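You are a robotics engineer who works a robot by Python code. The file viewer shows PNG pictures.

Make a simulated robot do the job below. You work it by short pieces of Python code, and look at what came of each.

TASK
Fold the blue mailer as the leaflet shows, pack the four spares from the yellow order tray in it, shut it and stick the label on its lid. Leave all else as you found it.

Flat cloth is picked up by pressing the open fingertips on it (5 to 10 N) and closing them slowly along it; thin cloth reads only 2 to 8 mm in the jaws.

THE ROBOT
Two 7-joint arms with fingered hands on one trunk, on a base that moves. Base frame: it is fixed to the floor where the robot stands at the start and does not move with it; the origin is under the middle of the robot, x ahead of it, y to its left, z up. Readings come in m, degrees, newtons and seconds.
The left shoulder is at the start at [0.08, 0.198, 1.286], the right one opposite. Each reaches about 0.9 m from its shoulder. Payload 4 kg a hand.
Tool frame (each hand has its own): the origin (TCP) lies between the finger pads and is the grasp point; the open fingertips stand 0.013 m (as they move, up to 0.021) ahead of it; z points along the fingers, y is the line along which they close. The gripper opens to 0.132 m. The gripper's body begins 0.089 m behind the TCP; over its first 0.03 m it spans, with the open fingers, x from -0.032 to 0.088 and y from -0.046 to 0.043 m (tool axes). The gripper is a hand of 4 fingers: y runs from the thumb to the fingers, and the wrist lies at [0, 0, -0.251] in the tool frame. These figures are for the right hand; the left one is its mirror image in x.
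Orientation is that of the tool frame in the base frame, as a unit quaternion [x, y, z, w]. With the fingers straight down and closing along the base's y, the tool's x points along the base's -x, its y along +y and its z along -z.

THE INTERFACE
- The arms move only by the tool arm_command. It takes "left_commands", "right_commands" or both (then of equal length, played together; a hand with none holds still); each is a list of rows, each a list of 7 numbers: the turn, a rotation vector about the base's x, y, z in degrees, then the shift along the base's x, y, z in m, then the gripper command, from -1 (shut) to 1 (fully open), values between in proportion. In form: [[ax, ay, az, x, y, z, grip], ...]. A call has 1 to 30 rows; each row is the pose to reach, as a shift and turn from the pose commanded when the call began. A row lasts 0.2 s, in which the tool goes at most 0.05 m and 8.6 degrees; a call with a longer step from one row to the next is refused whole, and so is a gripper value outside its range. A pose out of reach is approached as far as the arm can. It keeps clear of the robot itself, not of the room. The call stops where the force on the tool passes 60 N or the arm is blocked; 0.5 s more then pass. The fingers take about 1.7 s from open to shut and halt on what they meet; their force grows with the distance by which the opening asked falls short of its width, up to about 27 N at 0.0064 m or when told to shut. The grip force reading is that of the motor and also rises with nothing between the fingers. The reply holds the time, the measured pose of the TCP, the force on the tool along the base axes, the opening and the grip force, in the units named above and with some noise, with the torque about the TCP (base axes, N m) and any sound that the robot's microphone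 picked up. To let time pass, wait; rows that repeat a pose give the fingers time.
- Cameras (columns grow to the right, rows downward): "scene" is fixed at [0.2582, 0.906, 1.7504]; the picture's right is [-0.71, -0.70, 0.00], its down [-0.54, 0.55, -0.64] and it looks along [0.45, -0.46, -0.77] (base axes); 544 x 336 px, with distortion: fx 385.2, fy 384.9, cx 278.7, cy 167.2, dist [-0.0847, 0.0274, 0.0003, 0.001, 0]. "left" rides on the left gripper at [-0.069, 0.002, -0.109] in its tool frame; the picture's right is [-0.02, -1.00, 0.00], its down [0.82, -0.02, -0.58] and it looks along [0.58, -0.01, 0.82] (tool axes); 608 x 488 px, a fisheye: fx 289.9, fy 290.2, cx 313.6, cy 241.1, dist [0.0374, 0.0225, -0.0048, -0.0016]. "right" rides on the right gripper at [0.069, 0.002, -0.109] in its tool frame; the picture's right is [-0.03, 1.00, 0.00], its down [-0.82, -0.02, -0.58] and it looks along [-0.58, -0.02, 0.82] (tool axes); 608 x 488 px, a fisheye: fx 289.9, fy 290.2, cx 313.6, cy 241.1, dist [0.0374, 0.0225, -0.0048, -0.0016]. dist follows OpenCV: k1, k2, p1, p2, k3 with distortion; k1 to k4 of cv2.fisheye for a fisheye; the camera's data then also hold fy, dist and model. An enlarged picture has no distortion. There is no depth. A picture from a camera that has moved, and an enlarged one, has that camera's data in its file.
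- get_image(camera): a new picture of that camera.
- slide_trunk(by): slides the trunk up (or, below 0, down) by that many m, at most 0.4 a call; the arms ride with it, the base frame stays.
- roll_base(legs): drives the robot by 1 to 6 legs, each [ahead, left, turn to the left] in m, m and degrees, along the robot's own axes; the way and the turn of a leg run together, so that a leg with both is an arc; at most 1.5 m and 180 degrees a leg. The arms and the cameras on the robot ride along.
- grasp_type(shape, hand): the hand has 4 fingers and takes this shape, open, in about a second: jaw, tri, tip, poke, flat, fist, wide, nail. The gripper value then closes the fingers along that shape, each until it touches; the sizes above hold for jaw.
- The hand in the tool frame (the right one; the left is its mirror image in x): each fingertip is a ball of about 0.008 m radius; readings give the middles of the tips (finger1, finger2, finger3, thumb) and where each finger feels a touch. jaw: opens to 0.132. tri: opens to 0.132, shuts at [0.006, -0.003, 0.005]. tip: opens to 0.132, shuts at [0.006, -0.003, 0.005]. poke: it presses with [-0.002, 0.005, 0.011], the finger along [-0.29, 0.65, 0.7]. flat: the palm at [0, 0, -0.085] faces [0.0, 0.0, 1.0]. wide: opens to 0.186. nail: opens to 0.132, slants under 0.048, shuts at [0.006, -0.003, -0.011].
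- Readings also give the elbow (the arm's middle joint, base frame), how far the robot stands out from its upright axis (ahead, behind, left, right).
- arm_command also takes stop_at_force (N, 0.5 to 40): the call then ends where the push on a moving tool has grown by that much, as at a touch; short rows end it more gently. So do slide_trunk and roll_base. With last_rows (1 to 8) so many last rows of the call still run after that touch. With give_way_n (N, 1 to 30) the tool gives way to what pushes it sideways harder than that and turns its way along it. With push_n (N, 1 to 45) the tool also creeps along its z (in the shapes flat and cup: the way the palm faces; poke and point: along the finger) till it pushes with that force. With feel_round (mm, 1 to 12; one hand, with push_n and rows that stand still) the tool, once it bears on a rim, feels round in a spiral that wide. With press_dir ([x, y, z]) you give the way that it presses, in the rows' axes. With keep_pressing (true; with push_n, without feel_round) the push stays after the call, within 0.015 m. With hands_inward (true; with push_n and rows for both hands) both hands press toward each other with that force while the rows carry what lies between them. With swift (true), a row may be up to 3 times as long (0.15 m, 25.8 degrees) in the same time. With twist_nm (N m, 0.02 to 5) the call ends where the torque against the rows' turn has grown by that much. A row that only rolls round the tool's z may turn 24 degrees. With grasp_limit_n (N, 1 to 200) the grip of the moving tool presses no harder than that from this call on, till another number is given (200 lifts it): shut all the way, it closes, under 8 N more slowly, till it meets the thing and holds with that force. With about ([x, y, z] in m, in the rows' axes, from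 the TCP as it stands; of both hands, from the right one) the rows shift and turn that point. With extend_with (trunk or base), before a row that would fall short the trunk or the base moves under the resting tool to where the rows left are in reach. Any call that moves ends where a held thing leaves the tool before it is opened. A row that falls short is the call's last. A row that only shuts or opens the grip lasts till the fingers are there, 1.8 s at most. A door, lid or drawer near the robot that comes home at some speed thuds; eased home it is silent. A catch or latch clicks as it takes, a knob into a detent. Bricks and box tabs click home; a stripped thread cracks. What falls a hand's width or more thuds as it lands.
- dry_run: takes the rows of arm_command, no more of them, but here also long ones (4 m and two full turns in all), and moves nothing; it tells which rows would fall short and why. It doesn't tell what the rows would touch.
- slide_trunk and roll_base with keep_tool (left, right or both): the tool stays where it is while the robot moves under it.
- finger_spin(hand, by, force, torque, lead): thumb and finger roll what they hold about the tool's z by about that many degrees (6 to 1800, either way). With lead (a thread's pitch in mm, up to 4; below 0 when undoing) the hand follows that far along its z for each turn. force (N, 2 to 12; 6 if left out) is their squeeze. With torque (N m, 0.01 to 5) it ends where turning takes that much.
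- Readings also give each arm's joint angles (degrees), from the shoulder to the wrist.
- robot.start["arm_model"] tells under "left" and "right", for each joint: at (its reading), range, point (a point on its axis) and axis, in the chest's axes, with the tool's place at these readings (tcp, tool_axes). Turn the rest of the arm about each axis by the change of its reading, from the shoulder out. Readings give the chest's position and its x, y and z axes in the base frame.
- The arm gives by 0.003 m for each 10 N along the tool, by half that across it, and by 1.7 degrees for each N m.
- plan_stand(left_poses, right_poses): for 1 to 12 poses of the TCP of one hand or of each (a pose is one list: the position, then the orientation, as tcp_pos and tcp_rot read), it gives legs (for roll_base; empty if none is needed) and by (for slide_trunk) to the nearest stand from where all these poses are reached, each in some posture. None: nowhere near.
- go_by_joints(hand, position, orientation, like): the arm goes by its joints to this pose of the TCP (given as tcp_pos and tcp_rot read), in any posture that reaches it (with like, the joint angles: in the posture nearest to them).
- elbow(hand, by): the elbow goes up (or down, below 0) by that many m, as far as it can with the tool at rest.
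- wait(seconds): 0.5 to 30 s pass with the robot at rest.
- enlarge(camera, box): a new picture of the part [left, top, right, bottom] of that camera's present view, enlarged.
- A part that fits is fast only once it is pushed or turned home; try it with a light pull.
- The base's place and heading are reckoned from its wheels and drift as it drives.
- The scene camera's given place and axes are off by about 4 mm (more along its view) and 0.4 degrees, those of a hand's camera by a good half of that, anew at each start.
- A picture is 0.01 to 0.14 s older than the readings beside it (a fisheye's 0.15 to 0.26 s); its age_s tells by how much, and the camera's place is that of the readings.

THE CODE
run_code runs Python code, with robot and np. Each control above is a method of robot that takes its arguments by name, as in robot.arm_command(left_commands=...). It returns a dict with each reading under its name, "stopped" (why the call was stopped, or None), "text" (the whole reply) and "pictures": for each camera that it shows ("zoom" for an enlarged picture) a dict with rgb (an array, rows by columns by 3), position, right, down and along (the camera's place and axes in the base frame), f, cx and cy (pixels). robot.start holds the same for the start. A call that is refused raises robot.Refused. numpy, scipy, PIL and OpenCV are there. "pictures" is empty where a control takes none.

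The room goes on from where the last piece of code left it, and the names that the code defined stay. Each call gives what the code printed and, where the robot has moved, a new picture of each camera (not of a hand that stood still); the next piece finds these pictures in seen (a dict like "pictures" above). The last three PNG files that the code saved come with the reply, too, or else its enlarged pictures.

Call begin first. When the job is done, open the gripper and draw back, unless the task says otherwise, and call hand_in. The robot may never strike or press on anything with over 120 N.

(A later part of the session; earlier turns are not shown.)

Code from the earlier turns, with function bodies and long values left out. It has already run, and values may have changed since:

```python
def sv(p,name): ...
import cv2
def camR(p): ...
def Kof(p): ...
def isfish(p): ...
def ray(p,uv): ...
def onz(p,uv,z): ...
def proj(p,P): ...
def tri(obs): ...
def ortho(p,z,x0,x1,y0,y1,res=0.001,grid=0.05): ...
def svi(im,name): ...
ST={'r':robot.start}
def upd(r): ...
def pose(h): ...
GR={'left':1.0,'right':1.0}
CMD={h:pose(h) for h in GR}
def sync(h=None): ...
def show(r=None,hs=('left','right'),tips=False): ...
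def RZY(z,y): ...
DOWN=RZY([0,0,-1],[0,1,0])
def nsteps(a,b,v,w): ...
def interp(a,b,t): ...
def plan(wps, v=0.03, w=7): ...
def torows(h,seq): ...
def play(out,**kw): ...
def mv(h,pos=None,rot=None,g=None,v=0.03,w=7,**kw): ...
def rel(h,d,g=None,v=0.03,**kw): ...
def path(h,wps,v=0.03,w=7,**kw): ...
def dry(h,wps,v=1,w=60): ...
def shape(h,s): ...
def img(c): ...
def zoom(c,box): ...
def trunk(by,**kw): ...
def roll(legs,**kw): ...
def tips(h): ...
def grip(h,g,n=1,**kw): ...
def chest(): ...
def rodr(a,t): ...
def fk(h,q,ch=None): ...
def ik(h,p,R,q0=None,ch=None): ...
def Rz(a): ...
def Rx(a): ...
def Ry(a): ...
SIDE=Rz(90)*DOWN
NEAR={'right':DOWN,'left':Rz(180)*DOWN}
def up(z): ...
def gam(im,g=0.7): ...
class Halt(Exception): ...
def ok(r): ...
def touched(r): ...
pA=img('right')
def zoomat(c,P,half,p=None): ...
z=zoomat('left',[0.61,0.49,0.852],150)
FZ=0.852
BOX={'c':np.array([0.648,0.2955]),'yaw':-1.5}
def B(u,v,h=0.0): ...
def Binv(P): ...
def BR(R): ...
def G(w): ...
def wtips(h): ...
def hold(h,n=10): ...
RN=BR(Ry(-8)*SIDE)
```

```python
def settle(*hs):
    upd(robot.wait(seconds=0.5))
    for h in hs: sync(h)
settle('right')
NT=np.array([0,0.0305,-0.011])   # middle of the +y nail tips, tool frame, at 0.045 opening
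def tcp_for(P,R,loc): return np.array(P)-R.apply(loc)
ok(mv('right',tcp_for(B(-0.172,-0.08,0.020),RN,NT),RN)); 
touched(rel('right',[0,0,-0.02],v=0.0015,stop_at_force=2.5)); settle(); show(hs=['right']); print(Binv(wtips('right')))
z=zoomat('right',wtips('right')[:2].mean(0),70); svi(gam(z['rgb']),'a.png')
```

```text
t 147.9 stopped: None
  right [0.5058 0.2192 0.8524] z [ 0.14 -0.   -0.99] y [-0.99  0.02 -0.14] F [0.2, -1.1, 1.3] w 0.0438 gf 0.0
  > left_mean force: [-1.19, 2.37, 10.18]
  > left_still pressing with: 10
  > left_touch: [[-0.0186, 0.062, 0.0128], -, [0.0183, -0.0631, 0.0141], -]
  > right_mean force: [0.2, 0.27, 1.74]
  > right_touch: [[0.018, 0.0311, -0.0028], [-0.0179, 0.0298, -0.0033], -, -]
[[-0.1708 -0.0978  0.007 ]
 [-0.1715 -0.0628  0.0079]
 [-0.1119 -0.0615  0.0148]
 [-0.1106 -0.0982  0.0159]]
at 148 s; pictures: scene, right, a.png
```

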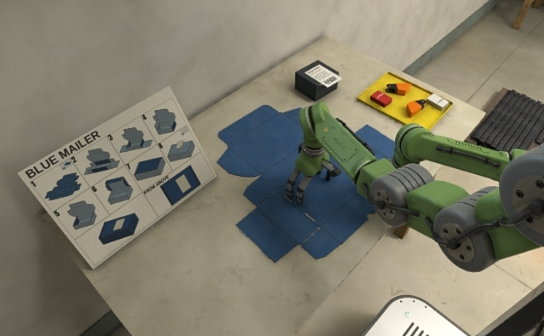

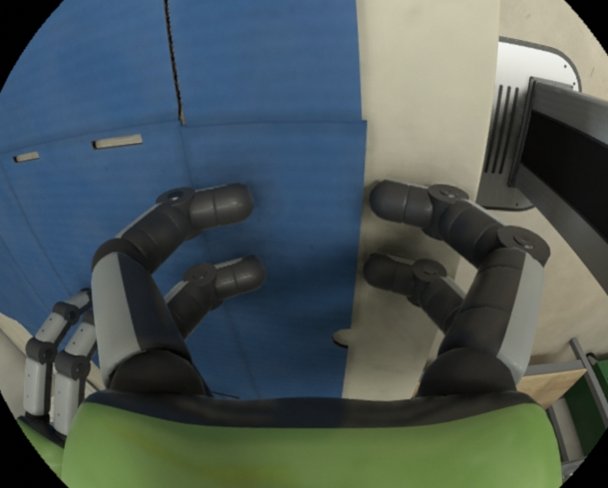

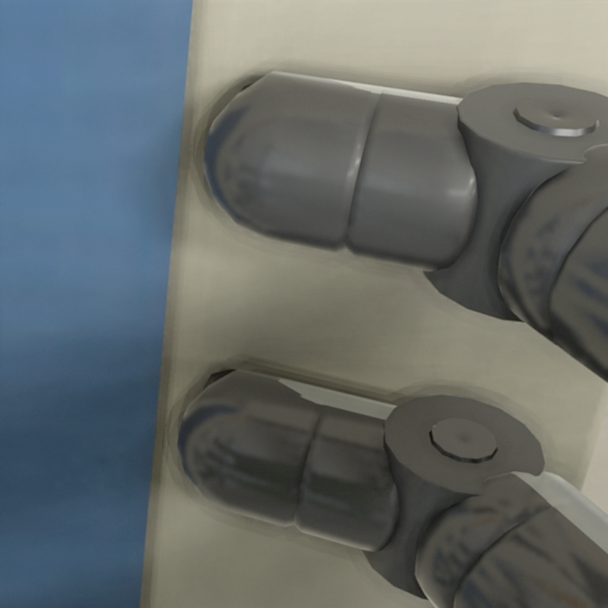

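```python
def Bv(u,v,h=0): return B(u,v,h)-B(0,0,0)
def mf(h):
    r=ST['r']; return np.array(r.get(h+'_mean force',r[h+'_force']))
def tch(h): return ST['r'].get(h+'_touch')
ok(rel('right',[0,0,-0.0005]))
for i in range(6):
    p=CMD['right'][0]+Bv(0.002,0)
    ok(play({'right':[(p,CMD['right'][1],GR['right'])]*4}))
    print(i,Binv(wtips('right')[:2].mean(0)),mf('right'),mf('left'),tch('right'))
    if abs(mf('right')[0])>6: break
z=zoomat('right',wtips('right')[:2].mean(0),70); svi(gam(z['rgb']),'a.png')
```

```text
0 [-0.1705 -0.0792  0.0073] [-1.28  0.39  3.48] [-0.89  0.48  9.24] [[0.0186, 0.0284, -0.0035], [-0.0183, 0.0303, -0.003], None, None]
1 [-0.1684 -0.0796  0.0055] [-1.04 -0.14  3.08] [-1.38  0.06 10.26] [[0.0184, 0.0289, -0.0035], [-0.0177, 0.03, -0.0029], None, None]
2 [-0.1678 -0.0794  0.0055] [-1.73  0.14  3.03] [-0.75 -0.74 10.04] [[0.0184, 0.0286, -0.0042], [-0.0185, 0.0284, -0.004], None, None]
3 [-0.1657 -0.0786  0.0062] [-4.15 -0.51  4.8 ] [0.2  0.1  9.05] [[0.0176, 0.0277, -0.0036], [-0.0188, 0.0275, -0.0054], None, None]
4 [-0.167  -0.0803  0.0052] [-6.23 -0.86  5.12] [1.21 1.58 9.87] [[0.0169, 0.0261, -0.0061], [-0.0176, 0.0261, -0.0051], None, None]
at 155 s; pictures: scene, right, a.png
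```

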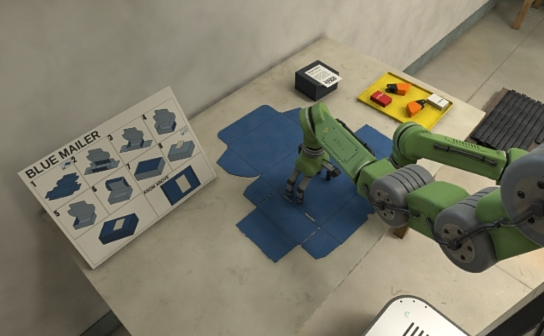

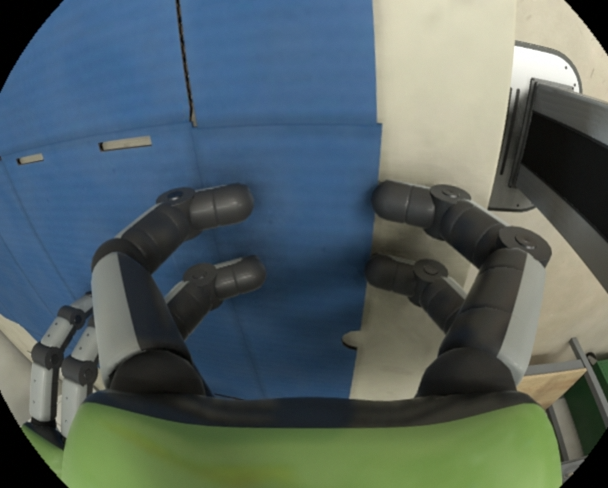

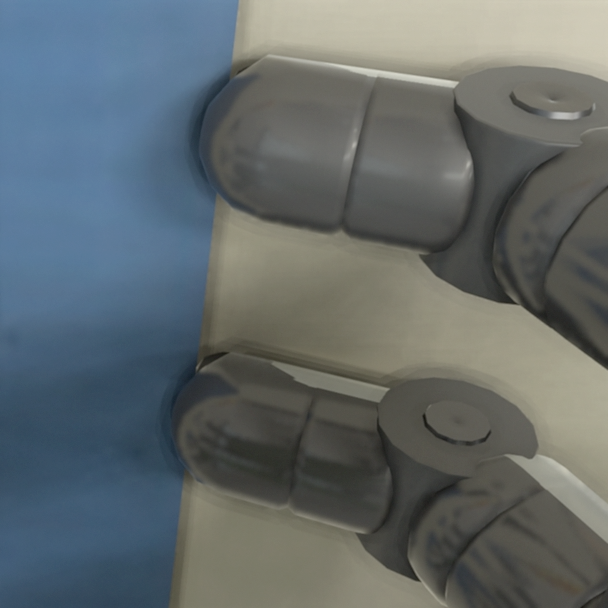

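```python
p0=CMD['right'][0].copy()
for a in (2,5,9,14):
    t=np.radians(a)
    p=p0+Bv(0.0755*(1-np.cos(t))-0.0005,0,0.0755*np.sin(t)+0.001)
    ok(mv('right',p,v=0.002)); settle()
    print(a,Binv(wtips('right')[:2].mean(0)),mf('right'),mf('left'),tch('right'))
z=zoomat('right',wtips('right')[:2].mean(0),70); svi(gam(z['rgb']),'a.png')
```

```text
2 [-0.1628 -0.0802  0.0077] [-4.6  -0.66  0.14] [ 0.74  1.35 10.23] [[0.0176, 0.026, -0.0018], [-0.0196, 0.0272, -0.003], None, None]
5 [-0.164  -0.0808  0.012 ] [-4.05 -1.12 -1.15] [ 0.61  1.89 10.58] [[0.0176, 0.0257, -0.0023], [-0.0187, 0.0266, -0.0038], None, None]
9 [-0.1608 -0.0794  0.018 ] [-0.1   0.22 -0.19] [-0.48  0.85 10.38] None
14 [-0.1605 -0.0789  0.025 ] [-0.02  0.16 -0.13] [-0.54  0.91 10.66] None
at 161 s; pictures: scene, right, a.png
```

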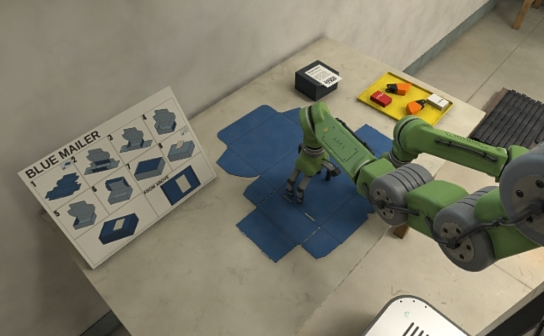

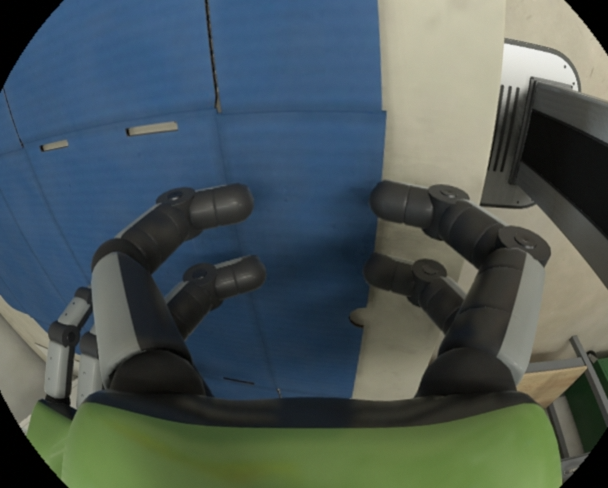

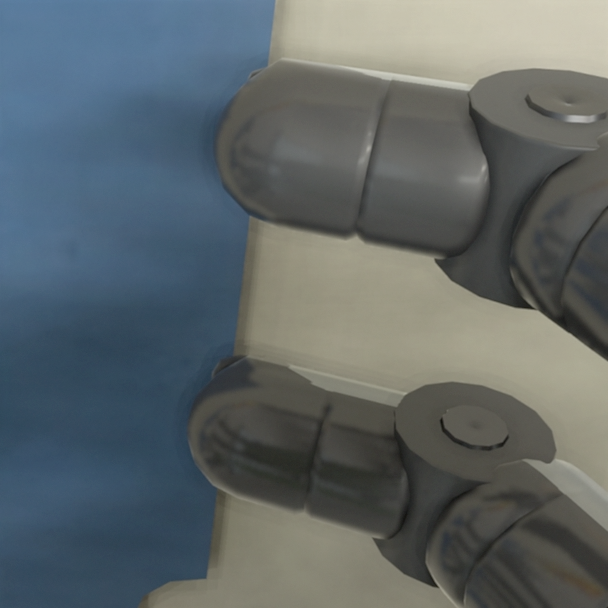

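```python
def tool_pt(h,p,uv,xt):
    P,R=pose(h); o=R.inv().apply(np.array(p['position'])-P); d=R.inv().apply(ray(p,uv)); t=(xt-o[0])/d[:,0]; return o+d*t[:,None]
p=seen['right']
print('tip',tool_pt('right',p,[(388,200),(235,202)],0.018))
print('dip',tool_pt('right',p,[(450,191),(175,195)],0.028))
print('pip',tool_pt('right',p,[(523,239)],0.029))
print('far tip',tool_pt('right',p,[(380,271),(250,272)],-0.018))
print('far dip',tool_pt('right',p,[(430,270),(200,272)],-0.008))
print('nail',tool_pt('right',z,[(258,72),(290,58),(470,92)],0.022), tool_pt('right',z,[(216,368),(238,356)],-0.014))
print('dip z',tool_pt('right',z,[(568,103)],0.028),tool_pt('right',z,[(475,427)],-0.008))
print('tip z',tool_pt('right',z,[(292,148)],0.018),tool_pt('right',z,[(252,430)],-0.018))
sv(zoom('scene',[290,165,380,220]),'a.png')
```

```text
tip [[ 0.018   0.0293 -0.0096]
 [ 0.018  -0.0302 -0.0085]]
dip [[ 0.028   0.0481 -0.0218]
 [ 0.028  -0.0484 -0.0202]]
pip [[ 0.029   0.0581 -0.0525]]
far tip [[-0.018   0.03   -0.0096]
 [-0.018  -0.0295 -0.0088]]
far dip [[-0.008   0.0482 -0.0215]
 [-0.008  -0.0478 -0.0203]]
nail [[ 0.022   0.027  -0.0023]
 [ 0.022   0.0308  0.0009]
 [ 0.022   0.0458 -0.0079]] [[-0.014   0.026  -0.0034]
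 [-0.014   0.0289 -0.0012]]
dip z [[ 0.028   0.0471 -0.0232]] [[-0.008   0.0483 -0.0212]]
tip z [[ 0.018   0.0291 -0.0108]] [[-0.018   0.0294 -0.0097]]
at 161 s; pictures: a.png
```

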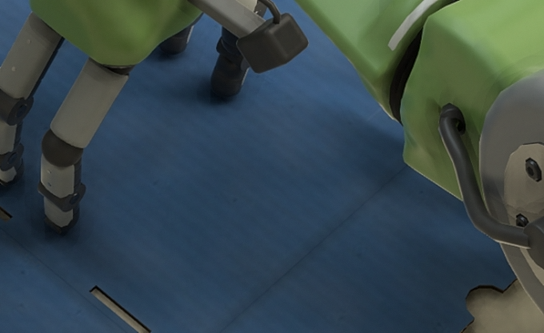

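```python
hold('left',15)
RN=BR(Ry(-1.5)*SIDE)
ok(mv('right',tcp_for(B(-0.172,-0.08,0.018),RN,NT),RN)); 
touched(rel('right',[0,0,-0.02],v=0.0015,stop_at_force=2.5)); ok(rel('right',[0,0,-0.001])); settle(); show(hs=['right']); print(Binv(wtips('right')))
for i in range(8):
    p=CMD['right'][0]+Bv(0.002,0)
    ok(play({'right':[(p,CMD['right'][1],GR['right'])]*4}))
    print(i,Binv(wtips('right')[:2].mean(0)),mf('right'),mf('left'),tch('right'))
    if abs(mf('right')[0])>8: break
z=zoomat('right',wtips('right')[:2].mean(0),70); svi(gam(z['rgb']),'a.png')
```

```text
t 166.4 stopped: None
  right [0.5035 0.2192 0.8498] z [ 0.03  0.   -1.  ] y [-1.    0.03 -0.03] F [0.0, -0.2, 2.5] w 0.0439 gf 0.0
  > left_mean force: [-1.68, -0.21, 14.85]
  > left_still pressing with: 15
  > left_touch: [[-0.0201, 0.0624, 0.0138], [0.0164, 0.0626, 0.0138], [0.0162, -0.0632, 0.0141], -]
  > right_mean force: [-0.25, 0.47, 2.48]
  > right_touch: [-, -, [-0.0187, -0.0263, -0.0028], [0.0191, -0.0257, -0.0025]]
[[-0.1732 -0.0981  0.0084]
 [-0.1728 -0.0622  0.0079]
 [-0.1127 -0.0618  0.0091]
 [-0.112  -0.0982  0.0101]]
0 [-0.1727 -0.0803  0.0076] [-0.94  0.17  3.3 ] [-1.75 -0.18 14.54] [None, None, [-0.0173, -0.0264, -0.0029], None]
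1 [-0.1687 -0.0792  0.0097] [-1.14  0.04  2.75] [-1.58 -1.04 14.35] [None, None, [-0.0178, -0.0276, -0.0016], None]
2 [-0.1683 -0.0793  0.0082] [-0.79 -0.54  3.13] [-1.61 -0.22 14.4 ] [None, None, [-0.0181, -0.0263, -0.0027], None]
3 [-0.1682 -0.0812  0.0087] [-0.53  0.29  1.2 ] [-1.52  0.29 15.27] [None, None, [-0.0179, -0.0274, -0.0021], None]
4 [-0.1656 -0.0803  0.007 ] [-0.51  0.19  1.44] [-1.58 -0.68 14.69] [None, None, [-0.0177, -0.0259, -0.0031], [0.0184, -0.0259, -0.0027]]
5 [-0.1626 -0.0803  0.0083] [-1.55 -0.27  1.04] [-1.47 -0.19 14.38] [[0.0139, 0.0264, -0.0036], [-0.023, 0.0267, -0.0028], [-0.0182, -0.0266, -0.002], None]
6 [-0.1624 -0.0802  0.0074] [-4.08  0.18  3.36] [-0.55 -0.24 14.44] [[0.0171, 0.0269, -0.0032], [-0.0216, 0.0281, -0.0037], [-0.0182, -0.0269, -0.0023], None]
7 [-0.161  -0.0811  0.0083] [-6.49 -0.05  3.9 ] [ 0.16 -0.02 15.2 ] [[0.016, 0.0272, -0.0031], [-0.0208, 0.028, -0.0024], [-0.0181, -0.0271, -0.003], None]
at 175 s; pictures: scene, right, a.png
```

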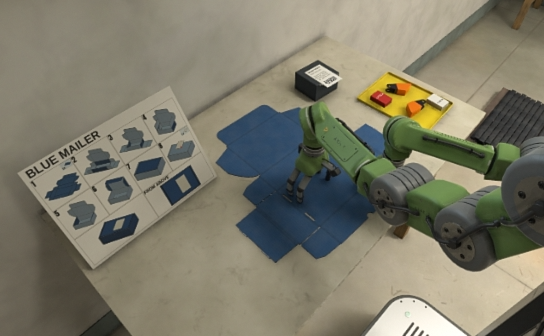

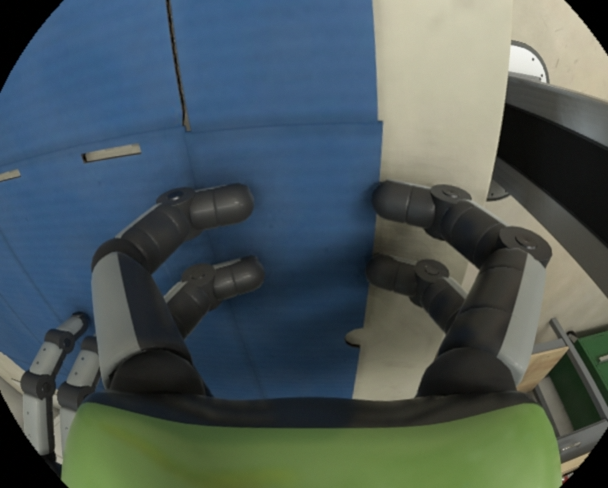

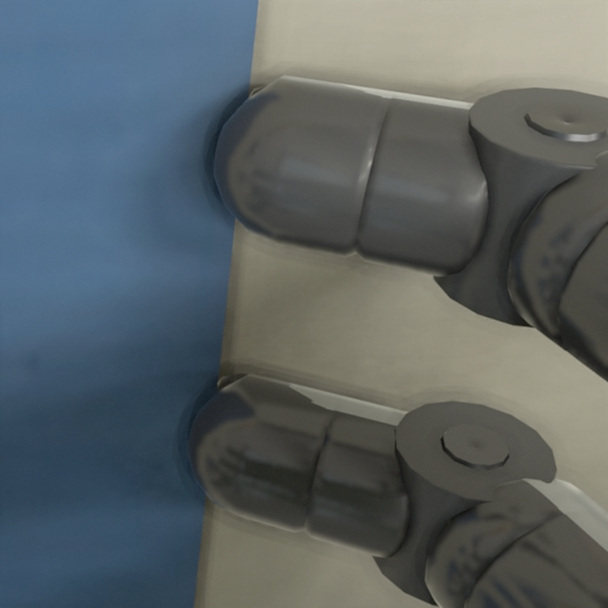

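```python
p0=CMD['right'][0].copy()
for a in (1,3,6,9,12,15):
    t=np.radians(a)
    p=p0+Bv(0.0755*(1-np.cos(t))+0.0012,0,0.0755*np.sin(t))
    ok(mv('right',p,v=0.002)); settle()
    print(a,Binv(wtips('right')[:2].mean(0)),mf('right'),mf('left'),tch('right'))
    if np.linalg.norm(mf('right'))<0.6: break
z=zoomat('right',wtips('right')[:2].mean(0),70); svi(gam(z['rgb']),'a.png')
```

```text
1 [-0.16   -0.08    0.0088] [-6.75 -1.52  0.62] [ 0.61 -0.06 15.48] [[0.014, 0.0267, -0.003], [-0.0216, 0.0273, -0.003], [-0.0186, -0.0263, -0.0013], None]
3 [-0.1578 -0.0821  0.0102] [-6.61 -1.6  -0.64] [ 1.21  1.17 14.74] [[0.0132, 0.0262, -0.003], [-0.0228, 0.0273, -0.0031], None, None]
6 [-0.1589 -0.0821  0.014 ] [-5.83 -1.98 -1.25] [ 1.77  0.95 14.47] [[0.0134, 0.0259, -0.003], [-0.0234, 0.0267, -0.0025], None, None]
9 [-0.155  -0.0809  0.0207] [ 0.14  0.51 -0.26] [-0.4   0.18 15.74] None
at 181 s; pictures: scene, right, a.png
```

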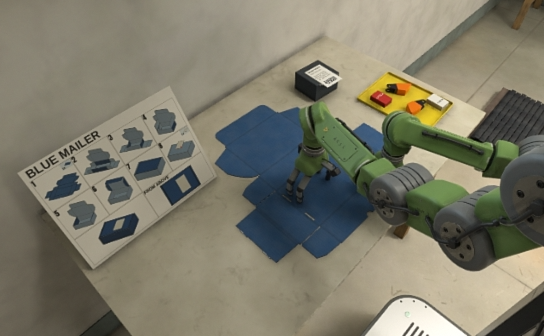

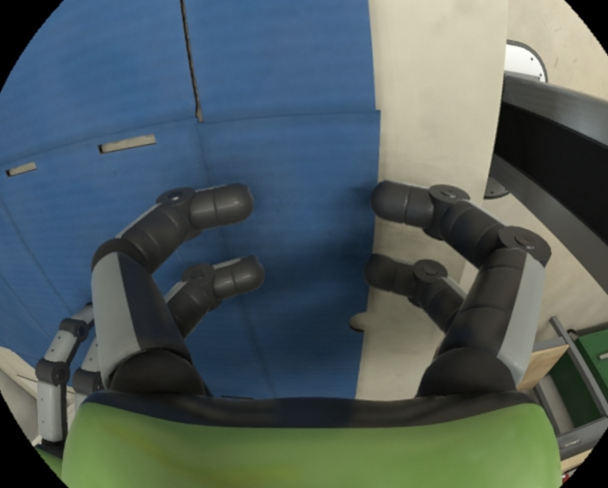

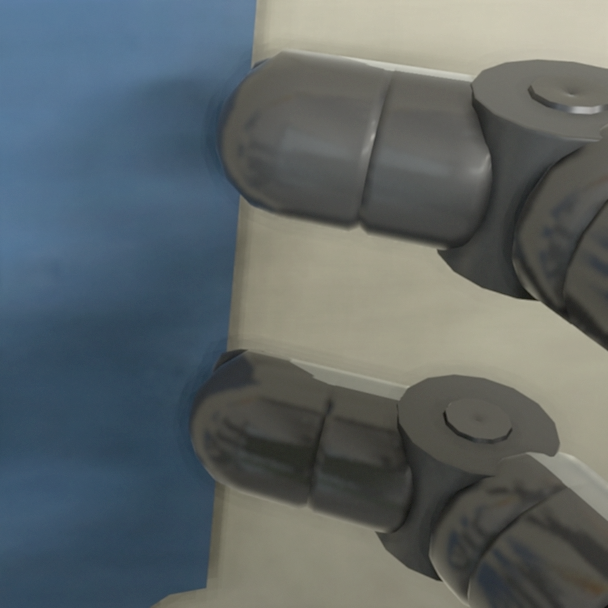

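```python
ok(rel('right',[-0.02,0,0.12])); shape('right','jaw'); settle('right')
p=img('right'); svi(gam(ortho(p,0.851,0.38,0.76,0.08,0.52,res=0.0004,grid=0.02)),'a.png'); show()
```

```text
t 183.5 stopped: None
  left [0.6776 0.3464 0.8657] z [ 0. -0. -1.] y [-0.03 -1.    0.  ] F [1.2, 0.6, 15.1] w 0.0997 gf 0.0
  right [0.5011 0.2177 0.98  ] z [ 0.03 -0.   -1.  ] y [-1.    0.03 -0.03] F [0.7, 1.0, 0.1] w 0.1313 gf 0.1
  > left_mean force: [0.13, 1.43, 15.47]
  > left_still pressing with: 15
  > left_touch: [[-0.02, 0.063, 0.0126], -, [0.0171, -0.0632, 0.0136], -]
  > right_mean force: [-0.07, -0.17, 0.38]
at 183 s; pictures: scene, right, a.png
```

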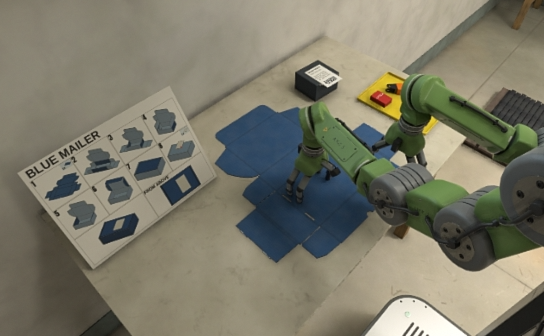

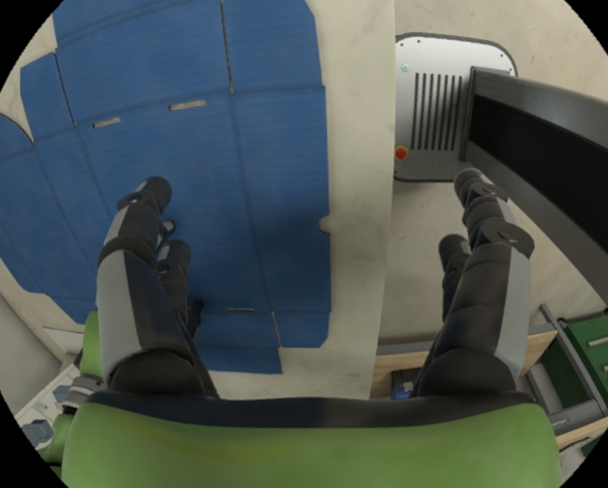

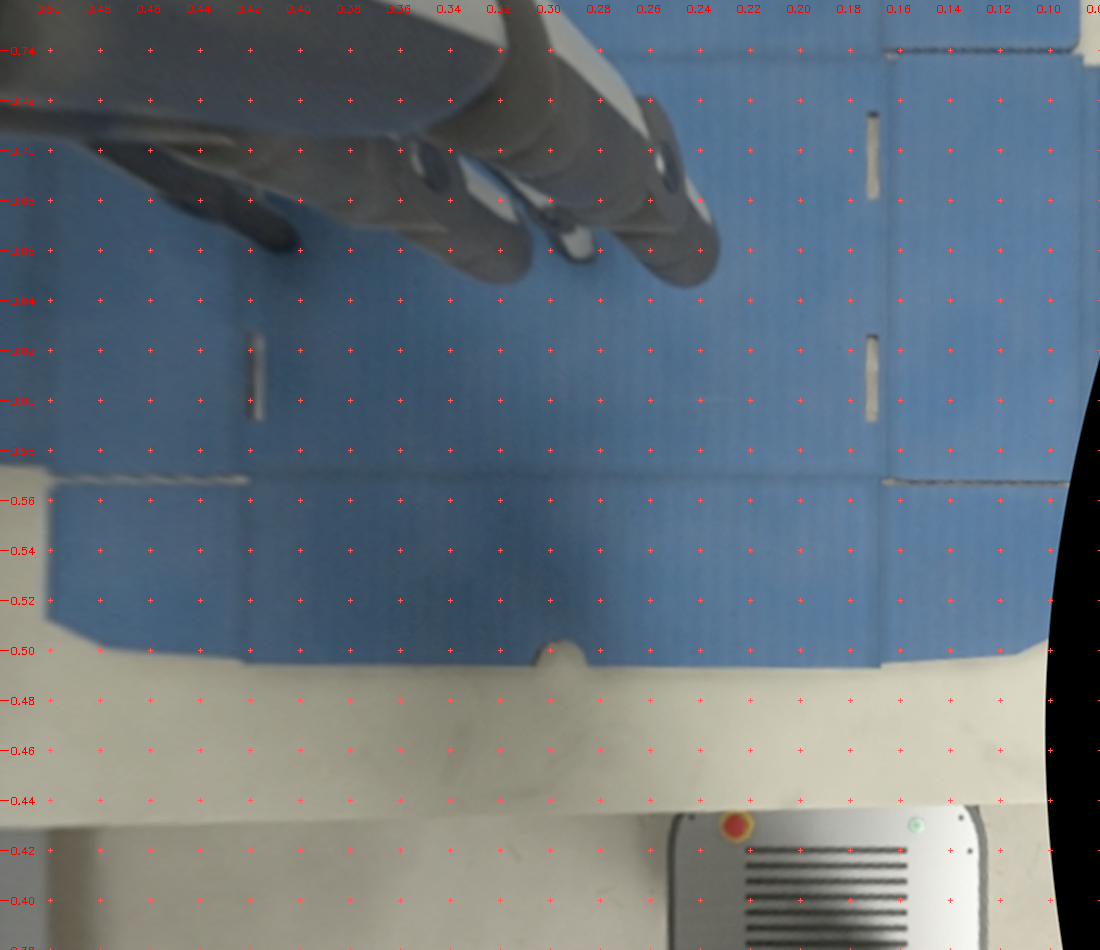

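```python
BOX['c']=np.array([0.653,0.2943]); BOX['yaw']=-0.2
ok(mv('right',[0.42,0.17,0.98],Ry(-25)*SIDE))
sync('left')
ok(rel('left',[-0.103,0,0],v=0.008,push_n=7,press_dir=[0,0,-1])); hold('left',14); show()
BOX['c']=np.array([0.550,0.2943])
settle('right')
p=img('right'); svi(gam(ortho(p,0.852,0.34,0.70,0.08,0.52,res=0.0004,grid=0.02)),'a.png')
RH=BR(Ry(-28)*SIDE)
print(dry('right',[(tcp_for(B(-0.18,-0.08,0.05),RH,NT),RH),(tcp_for(B(-0.18,-0.08,-0.015),RH,NT),RH),(tcp_for(B(-0.05,-0.08,0.055),RH,NT),RH)]))
```

```text
t 189.5 stopped: None
  left [0.5728 0.3455 0.8669] z [ 0. -0. -1.] y [-0.03 -1.    0.  ] F [-0.2, 0.9, 14.1] w 0.0995 gf 0.0
  right [0.4192 0.1698 0.9804] z [ 0.42  0.   -0.91] y [-0.91  0.   -0.42] F [-0.4, -0.2, -0.2] w 0.1313 gf 0.1
  > left_mean force: [0.75, 0.47, 12.55]
  > left_still pressing with: 14
  > left_touch: [[-0.0198, 0.0624, 0.0126], [0.0158, 0.0613, 0.0139], [0.0178, -0.0619, 0.013], -]
  > right_mean force: [-0.12, -0.11, -0.07]
  > left joints allow a turn about the tool's z of: [140.0, -210.0]
every row is in reach
right fingertips at the last pose, as now bent (base frame): [[0.47, 0.197, 0.873], [0.47, 0.233, 0.873], [0.6, 0.233, 0.942], [0.6, 0.197, 0.942]]
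at 190 s; pictures: scene, right, left, a.png
```

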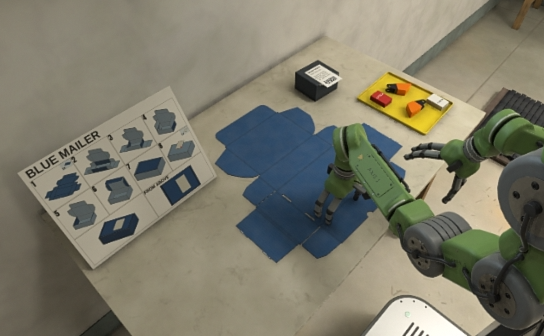

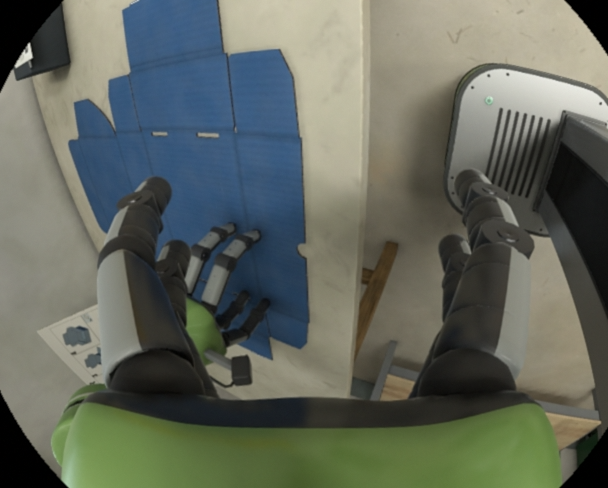

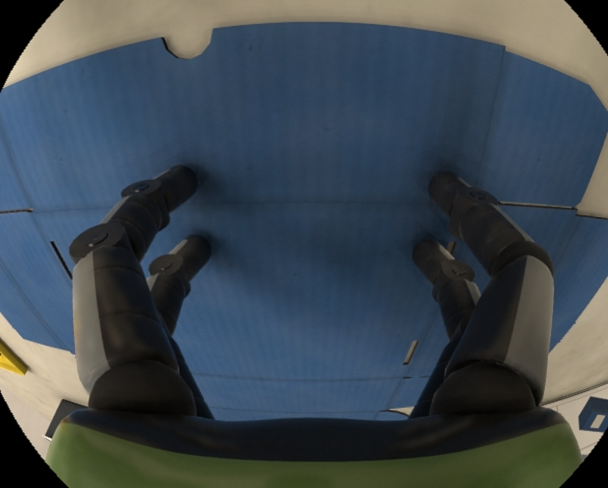

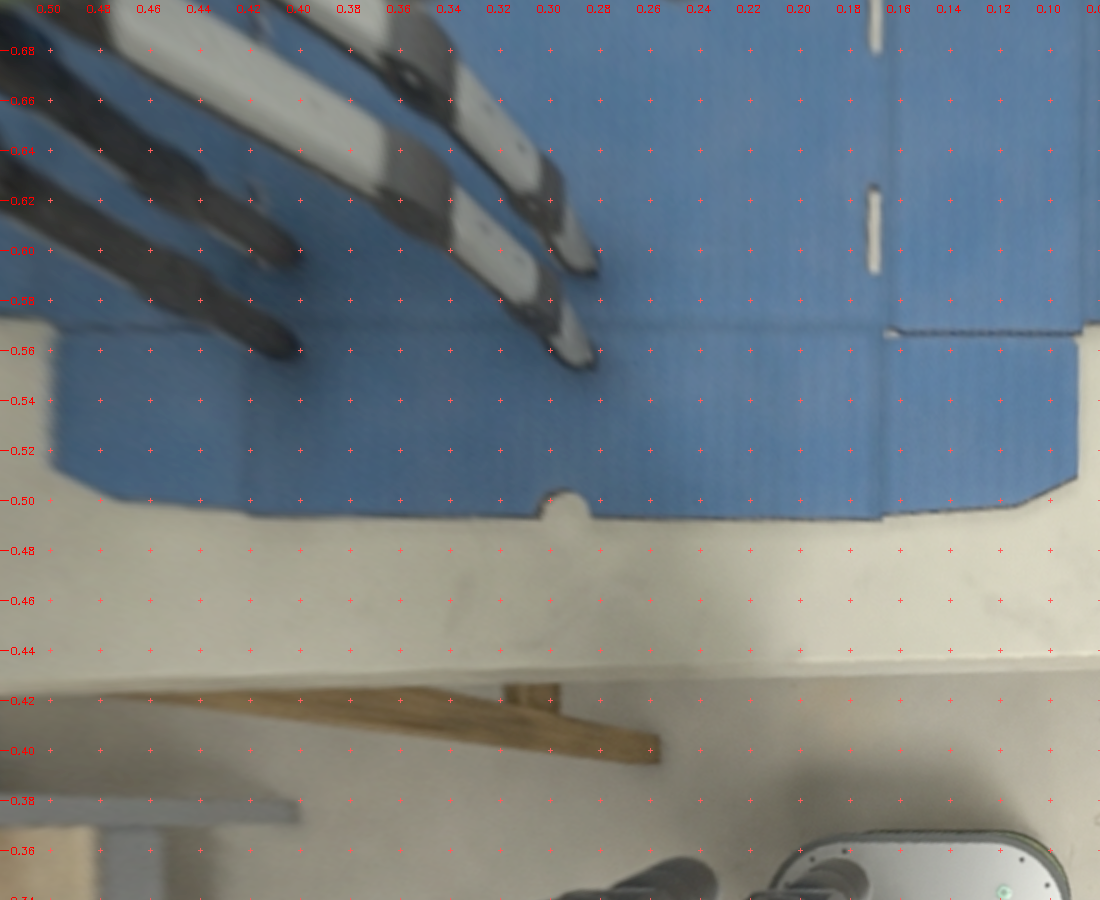

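```python
BOX['c']=np.array([0.653,0.2943])
ok(rel('left',[0,0,0.02])); settle('left')
ok(mv('left',B(0.025,0.04,0.03),BR(NEAR['left']),1)); grip('left',1,4)
touched(rel('left',[0,0,-0.025],v=0.002,stop_at_force=3)); hold('left',7); show(hs=['left'])
ok(rel('left',[-0.103,0,0],v=0.008,push_n=7,press_dir=[0,0,-1])); hold('left',14); show(hs=['left'])
settle('right')
p=img('right'); svi(gam(ortho(p,0.852,0.34,0.70,0.08,0.52,res=0.0004,grid=0.02)),'a.png')
```

```text
t 198.3 stopped: None
  left [0.6804 0.3326 0.8645] z [-0. -0. -1.] y [-0. -1.  0.] F [-2.6, -0.1, 7.4] w 0.1319 gf 0.1
  > left_mean force: [-2.23, 0.2, 5.78]
  > left_still pressing with: 7
  > left_touch: [[-0.0172, 0.0736, 0.012], [0.018, 0.0741, 0.0116], [0.0178, -0.0738, 0.0128], [-0.0181, -0.0738, 0.0123]]
  > right_mean force: [-0.14, 0.21, 0.0]
  > left joints allow a turn about the tool's z of: [130.0, -210.0]
t 202.8 stopped: None
  left [0.5793 0.3335 0.8644] z [ 0.01 -0.   -1.  ] y [-0. -1. -0.] F [0.9, 0.5, 13.5] w 0.1312 gf 0.1
  > left_mean force: [1.06, 0.04, 12.48]
  > left_still pressing with: 14
  > left_touch: [[-0.0183, 0.0738, 0.0108], [0.0172, 0.0735, 0.0119], [0.0182, -0.0735, 0.0116], [-0.0189, -0.0753, 0.0109]]
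  > right_mean force: [-0.05, 0.03, 0.15]
  > left joints allow a turn about the tool's z of: [140.0, -210.0]
at 203 s; pictures: scene, left, a.png
```

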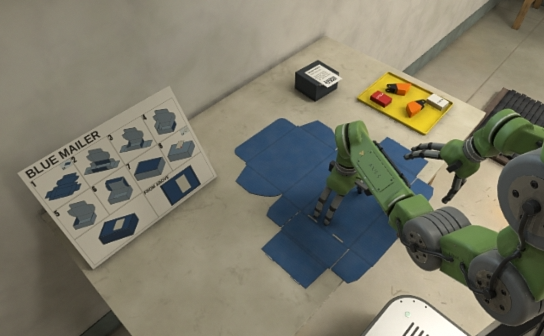

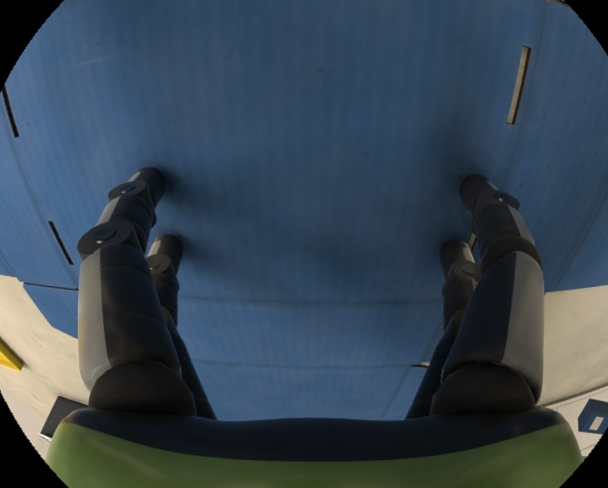

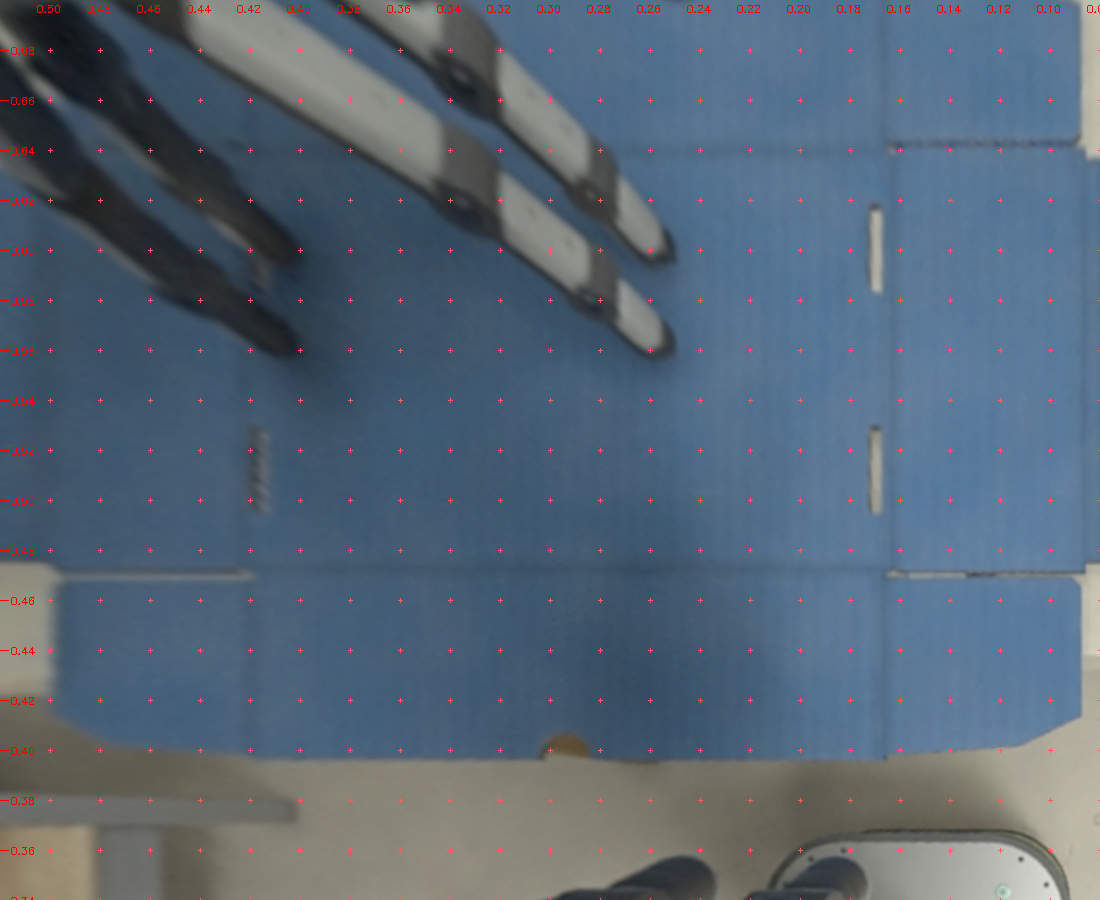

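```python
BOX['c']=np.array([0.5565,0.293]); BOX['yaw']=0.0
shape('right','nail'); RH=BR(Ry(-28)*SIDE)
ok(mv('right',tcp_for(B(-0.178,-0.09,0.04),RH,NT),RH,G(0.045))); grip('right',G(0.045),4)
ok(mv('right',tcp_for(B(-0.178,-0.09,-0.014),RH,NT),v=0.01,stop_at_force=4))
ok(mv('right',tcp_for(B(-0.148,-0.09,-0.014),RH,NT),v=0.005,stop_at_force=3))
def fw_pt(a,r=0.063,off=0.010,v=-0.09):
    t=np.radians(a); return B(-0.0845-r*np.cos(t)-off*np.sin(t),v,r*np.sin(t)-off*np.cos(t))
def mom(a,F):
    t=np.radians(a); return -(F[0]*np.sin(t)+F[2]*np.cos(t)), (-F[0]*np.cos(t)+F[2]*np.sin(t))
for a in (0,3,6,10,15,20,30,40,50,60):
    ok(mv('right',tcp_for(fw_pt(a),RH,NT),v=0.005)); settle()
    print(a,Binv(wtips('right')[:2].mean(0)),mf('right'),np.round(mom(a,mf('right')),2),mf('left'),tch('right'))
```

```text
0 [-0.1462 -0.0902 -0.0107] [ 0.17  0.2  -0.13] [ 0.13 -0.17] [ 0.52 -0.1  14.21] None
3 [-0.1467 -0.0899 -0.0078] [ 0.25  0.12 -1.44] [ 1.42 -0.33] [ 0.33  0.15 13.99] [[0.0182, 0.0281, -0.0184], [-0.0182, 0.0281, -0.0187], None, None]
6 [-0.148  -0.0894 -0.0047] [ 0.92 -0.07 -1.93] [ 1.82 -1.12] [ 0.15 -0.11 14.77] [[0.0185, 0.0271, -0.0168], [-0.0176, 0.027, -0.0167], None, None]
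10 [-0.1479 -0.0896 -0.0021] [ 0.95  0.83 -3.38] [ 3.16 -1.52] [ 0.15 -0.4  13.75] [[0.0183, 0.0265, -0.0164], [-0.0178, 0.0282, -0.0163], None, None]
15 [-0.1487 -0.09    0.0031] [ 1.79  0.47 -4.24] [ 3.63 -2.83] [-0.15  0.29 14.07] [[0.018, 0.0267, -0.0157], [-0.0187, 0.0272, -0.0157], None, None]
20 [-0.1465 -0.0907  0.0104] [ 0.17  0.78 -5.48] [ 5.09 -2.03] [-0.03  0.11 15.19] [[0.0184, 0.027, -0.0162], [-0.0181, 0.0259, -0.0155], None, None]
30 [-0.1437 -0.0889  0.0206] [-1.13 -0.07 -5.6 ] [ 5.41 -1.82] [ 1.01 -0.81 14.92] [[0.0179, 0.0256, -0.0142], [-0.0179, 0.0261, -0.0136], None, None]
40 [-0.1402 -0.0898  0.0309] [-2.04 -1.64 -5.18] [ 5.28 -1.77] [ 2.06 -0.17 14.31] [[0.0182, 0.0247, -0.0133], [-0.0176, 0.0253, -0.0139], None, None]
50 [-0.1313 -0.0899  0.0402] [-2.87 -1.41 -5.23] [ 5.56 -2.16] [ 2.26 -0.84 14.31] [[0.0179, 0.0252, -0.0129], [-0.0181, 0.0246, -0.0125], None, None]
60 [-0.1261 -0.0915  0.0464] [-2.96 -1.12 -4.85] [ 4.99 -2.72] [ 2.46 -1.06 12.97] [[0.018, 0.0243, -0.012], [-0.0183, 0.025, -0.0115], None, None]
at 225 s; pictures: scene, right
```

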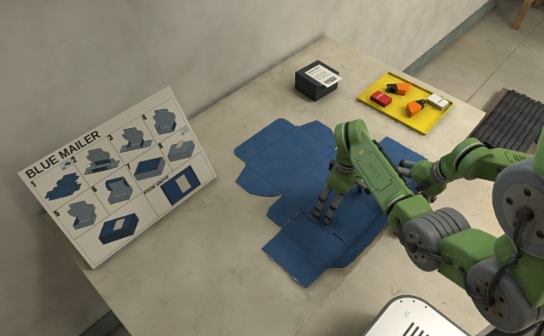

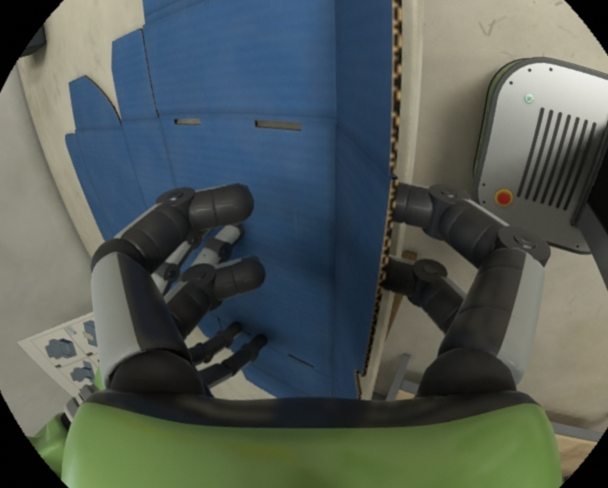

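```python
for a in (70,80,90,100,108,104,100,96,92,88,84,78):
    ok(mv('right',tcp_for(fw_pt(a),RH,NT),v=0.005)); settle()
    T=Binv(wtips('right')[:2].mean(0)); 
    print(a,T,round(np.degrees(np.arctan2(T[2],-(T[0]+0.0845))+np.arcsin(0.010/np.hypot(T[2],T[0]+0.0845))),1),mf('right'),np.round(mom(a,mf('right')),2),mf('left'),tch('right') is not None)
```

```text
70 [-0.1143 -0.0904  0.0542] 70.6 [-3.04 -0.22 -5.53] [ 4.75 -4.16] [ 3.14 -1.17 13.33] True
80 [-0.1045 -0.0901  0.0581] 80.4 [-3.27 -0.49 -3.56] [ 3.84 -2.94] [ 2.79 -1.84 12.81] True
90 [-0.0946 -0.0884  0.0614] 89.9 [-4.01 -0.25 -2.18] [ 4.01 -2.18] [ 2.8  -1.52 15.42] True
100 [-0.0828 -0.0891  0.0636] 100.5 [-3.77  0.24 -1.  ] [ 3.54 -1.64] [ 3.29 -1.13 14.4 ] True
108 [-0.0739 -0.0899  0.0642] 108.2 [-4.17 -0.29 -0.67] [ 3.76 -1.93] [ 2.95 -1.13 14.19] True
104 [-0.0754 -0.0899  0.0649] 106.7 [-3.17 -0.71 -0.39] [ 2.98 -1.15] [ 2.73 -0.96 14.7 ] True
100 [-0.0815 -0.0889  0.0632] 101.8 [-1.94  0.02  1.13] [2.11 0.78] [ 2.22 -1.14 14.65] True
96 [-0.0874 -0.0901  0.0624] 96.6 [-2.49 -0.53  0.46] [2.52 0.2 ] [ 2.94 -1.22 14.73] True
92 [-0.0914 -0.0896  0.0629] 92.9 [-1.68 -0.21  0.03] [ 1.68 -0.03] [ 1.5  -1.21 14.92] True
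88 [-0.0961 -0.0901  0.0622] 88.6 [-1.25  0.53  0.34] [1.24 0.38] [ 1.78 -0.73 13.35] True
84 [-0.1009 -0.0893  0.0611] 84.1 [-0.95 -0.18  0.18] [0.93 0.28] [ 1.99 -1.36 13.58] True
78 [-0.1054 -0.0893  0.0589] 79.7 [-0.83  0.18  0.37] [0.73 0.53] [ 1.78 -1.18 13.97] True
at 241 s; pictures: scene, right
```

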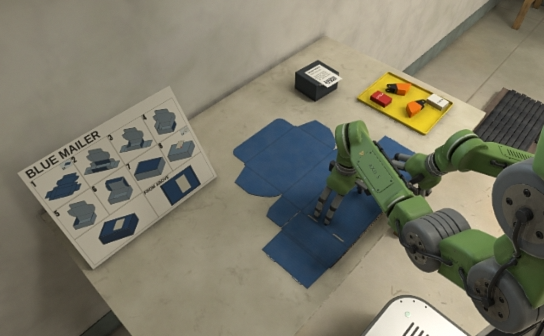

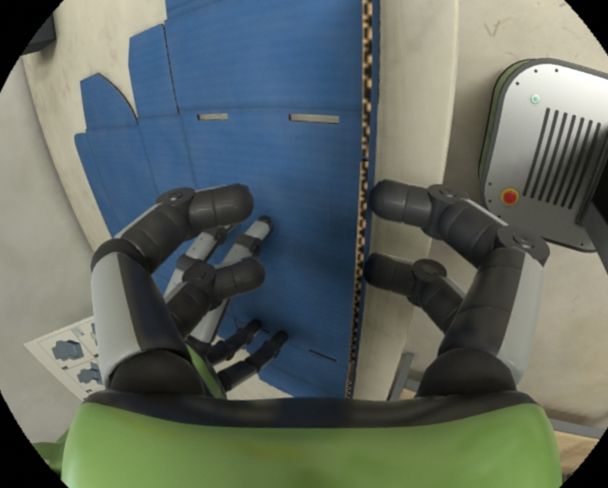

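```python
for a in (74,70,66,60,50):
    ok(mv('right',tcp_for(fw_pt(a),RH,NT),v=0.005)); settle()
    T=Binv(wtips('right')[:2].mean(0)); 
    print(a,round(np.degrees(np.arctan2(T[2],-(T[0]+0.0845))+np.arcsin(0.010/np.hypot(T[2],T[0]+0.0845))),1),mf('right'),tch('right') is not None)
U0=0.0845; V0=0.131; VE=0.128; HW=0.0755; HB=0.0765; LL=0.164; LV=0.119
# name: (parent, hinge point (u,v), outward direction, polygon)
PAN={'floor':(None,None,None,[(-U0,-V0),(U0,-V0),(U0,V0),(-U0,V0)]),
 'F':('floor',(-U0,0),(-1,0),[(-U0,-VE),(-U0-HW,-VE),(-U0-HW,VE),(-U0,VE)]),
 'K':('floor',(U0,0),(1,0),[(U0,-VE),(U0+HB,-VE),(U0+HB,VE),(U0,VE)]),
 'lid':('K',(U0+HB,0),(1,0),[(U0+HB,-LV),(U0+HB+LL,-LV),(U0+HB+LL,LV),(U0+HB,LV)]),
 'tuck':('lid',(U0+HB+LL,0),(1,0),[(0.325,-0.114),(0.380,-0.113),(0.393,-0.100),(0.393,0.100),(0.380,0.113),(0.325,0.114)])}
for s,n in ((-1,'R'),(1,'L')):
    PAN['eF'+n]=('F',(0,s*VE),(0,s),[(-0.087,s*VE),(-0.087,s*0.203),(-0.091,s*0.207),(-0.143,s*0.207),(-0.155,s*0.183),(-0.159,s*VE)])
    PAN['eK'+n]=('K',(0,s*VE),(0,s),[(0.087,s*VE),(0.087,s*0.203),(0.091,s*0.207),(0.143,s*0.207),(0.155,s*0.183),(0.159,s*VE)])
    PAN['o'+n]=('floor',(0,s*V0),(0,s),[(-0.085,s*V0),(-0.085,s*0.2085),(0.085,s*0.2085),(0.085,s*V0)])
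    PAN['s'+n]=('o'+n,(0,s*0.2085),(0,s),[(-0.081,s*0.2085),(-0.081,s*0.215),(0.081,s*0.215),(0.081,s*0.2085)])
    PAN['i'+n]=('s'+n,(0,s*0.215),(0,s),[(-0.081,s*0.215),(-0.078,s*0.2905),(0.078,s*0.2905),(0.081,s*0.215)])
    PAN['d'+n]=('lid',(0,s*LV),(0,s),[(0.165,s*LV),(0.168,s*0.134),(0.19,s*0.157),(0.235,s*0.186),(0.295,s*0.186),(0.317,s*LV)])
    for k,u in (('a',-0.0445),('b',0.0445)):
        PAN['slot'+k+n]=('floor',(0,0),(0,s),[(u-0.0175,s*0.1216),(u+0.0175,s*0.1216),(u+0.0175,s*0.1264),(u-0.0175,s*0.1264)])
ANG={}
def T_of(n,A):
    par,hp,d,_=PAN[n]
    if par is None: return np.eye(3),np.zeros(3)
    R0,t0=T_of(par,A); ax=np.cross([d[0],d[1],0],[0,0,1.]); R=rodr(ax,np.radians(A.get(n,0))); hp=np.array([hp[0],hp[1],-0.001])
    return R0@R, t0+R0@(hp-R@hp)
def PT(n,u,v,off=0.0,A=None):
    R,t=T_of(n,{**ANG,**(A or {})}); return B(*(R@np.array([u,v,-0.001+off])+t))
def overlay(p,A=None,names=None,scale=1,g=0.7):
    im=np.ascontiguousarray(gam(np.asarray(p['rgb']),g))
    if scale!=1: im=cv2.resize(im,None,fx=scale,fy=scale,interpolation=cv2.INTER_CUBIC)
    for n in (names or PAN):
        P=np.array([PT(n,u,v,0,A) for u,v in PAN[n][3]]); 
        for a,b in zip(P,np.roll(P,-1,0)):
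            Q=a+(b-a)*np.linspace(0,1,12)[:,None]
            if ((Q-p['position'])@p['along']).min()<0.01: continue
            uv=(proj(p,Q)+0.5)*scale-0.5
            if np.abs(uv).max()<5000: cv2.polylines(im,[(uv*16).astype(np.int32)],False,(255,255,0),1,cv2.LINE_AA,4)
    return im
ANG['F']=70
svi(overlay(img('right'),scale=2),'a.png')
```

```text
74 75.6 [-0.02 -0.54  0.42] False
70 71.1 [ 0.2  -0.1  -0.03] False
66 66.3 [ 0.16 -0.05 -0.1 ] False
60 61.9 [-0.02  0.45  0.31] False
50 50.8 [0.39 0.11 0.18] False
at 248 s; pictures: scene, right, a.png
```

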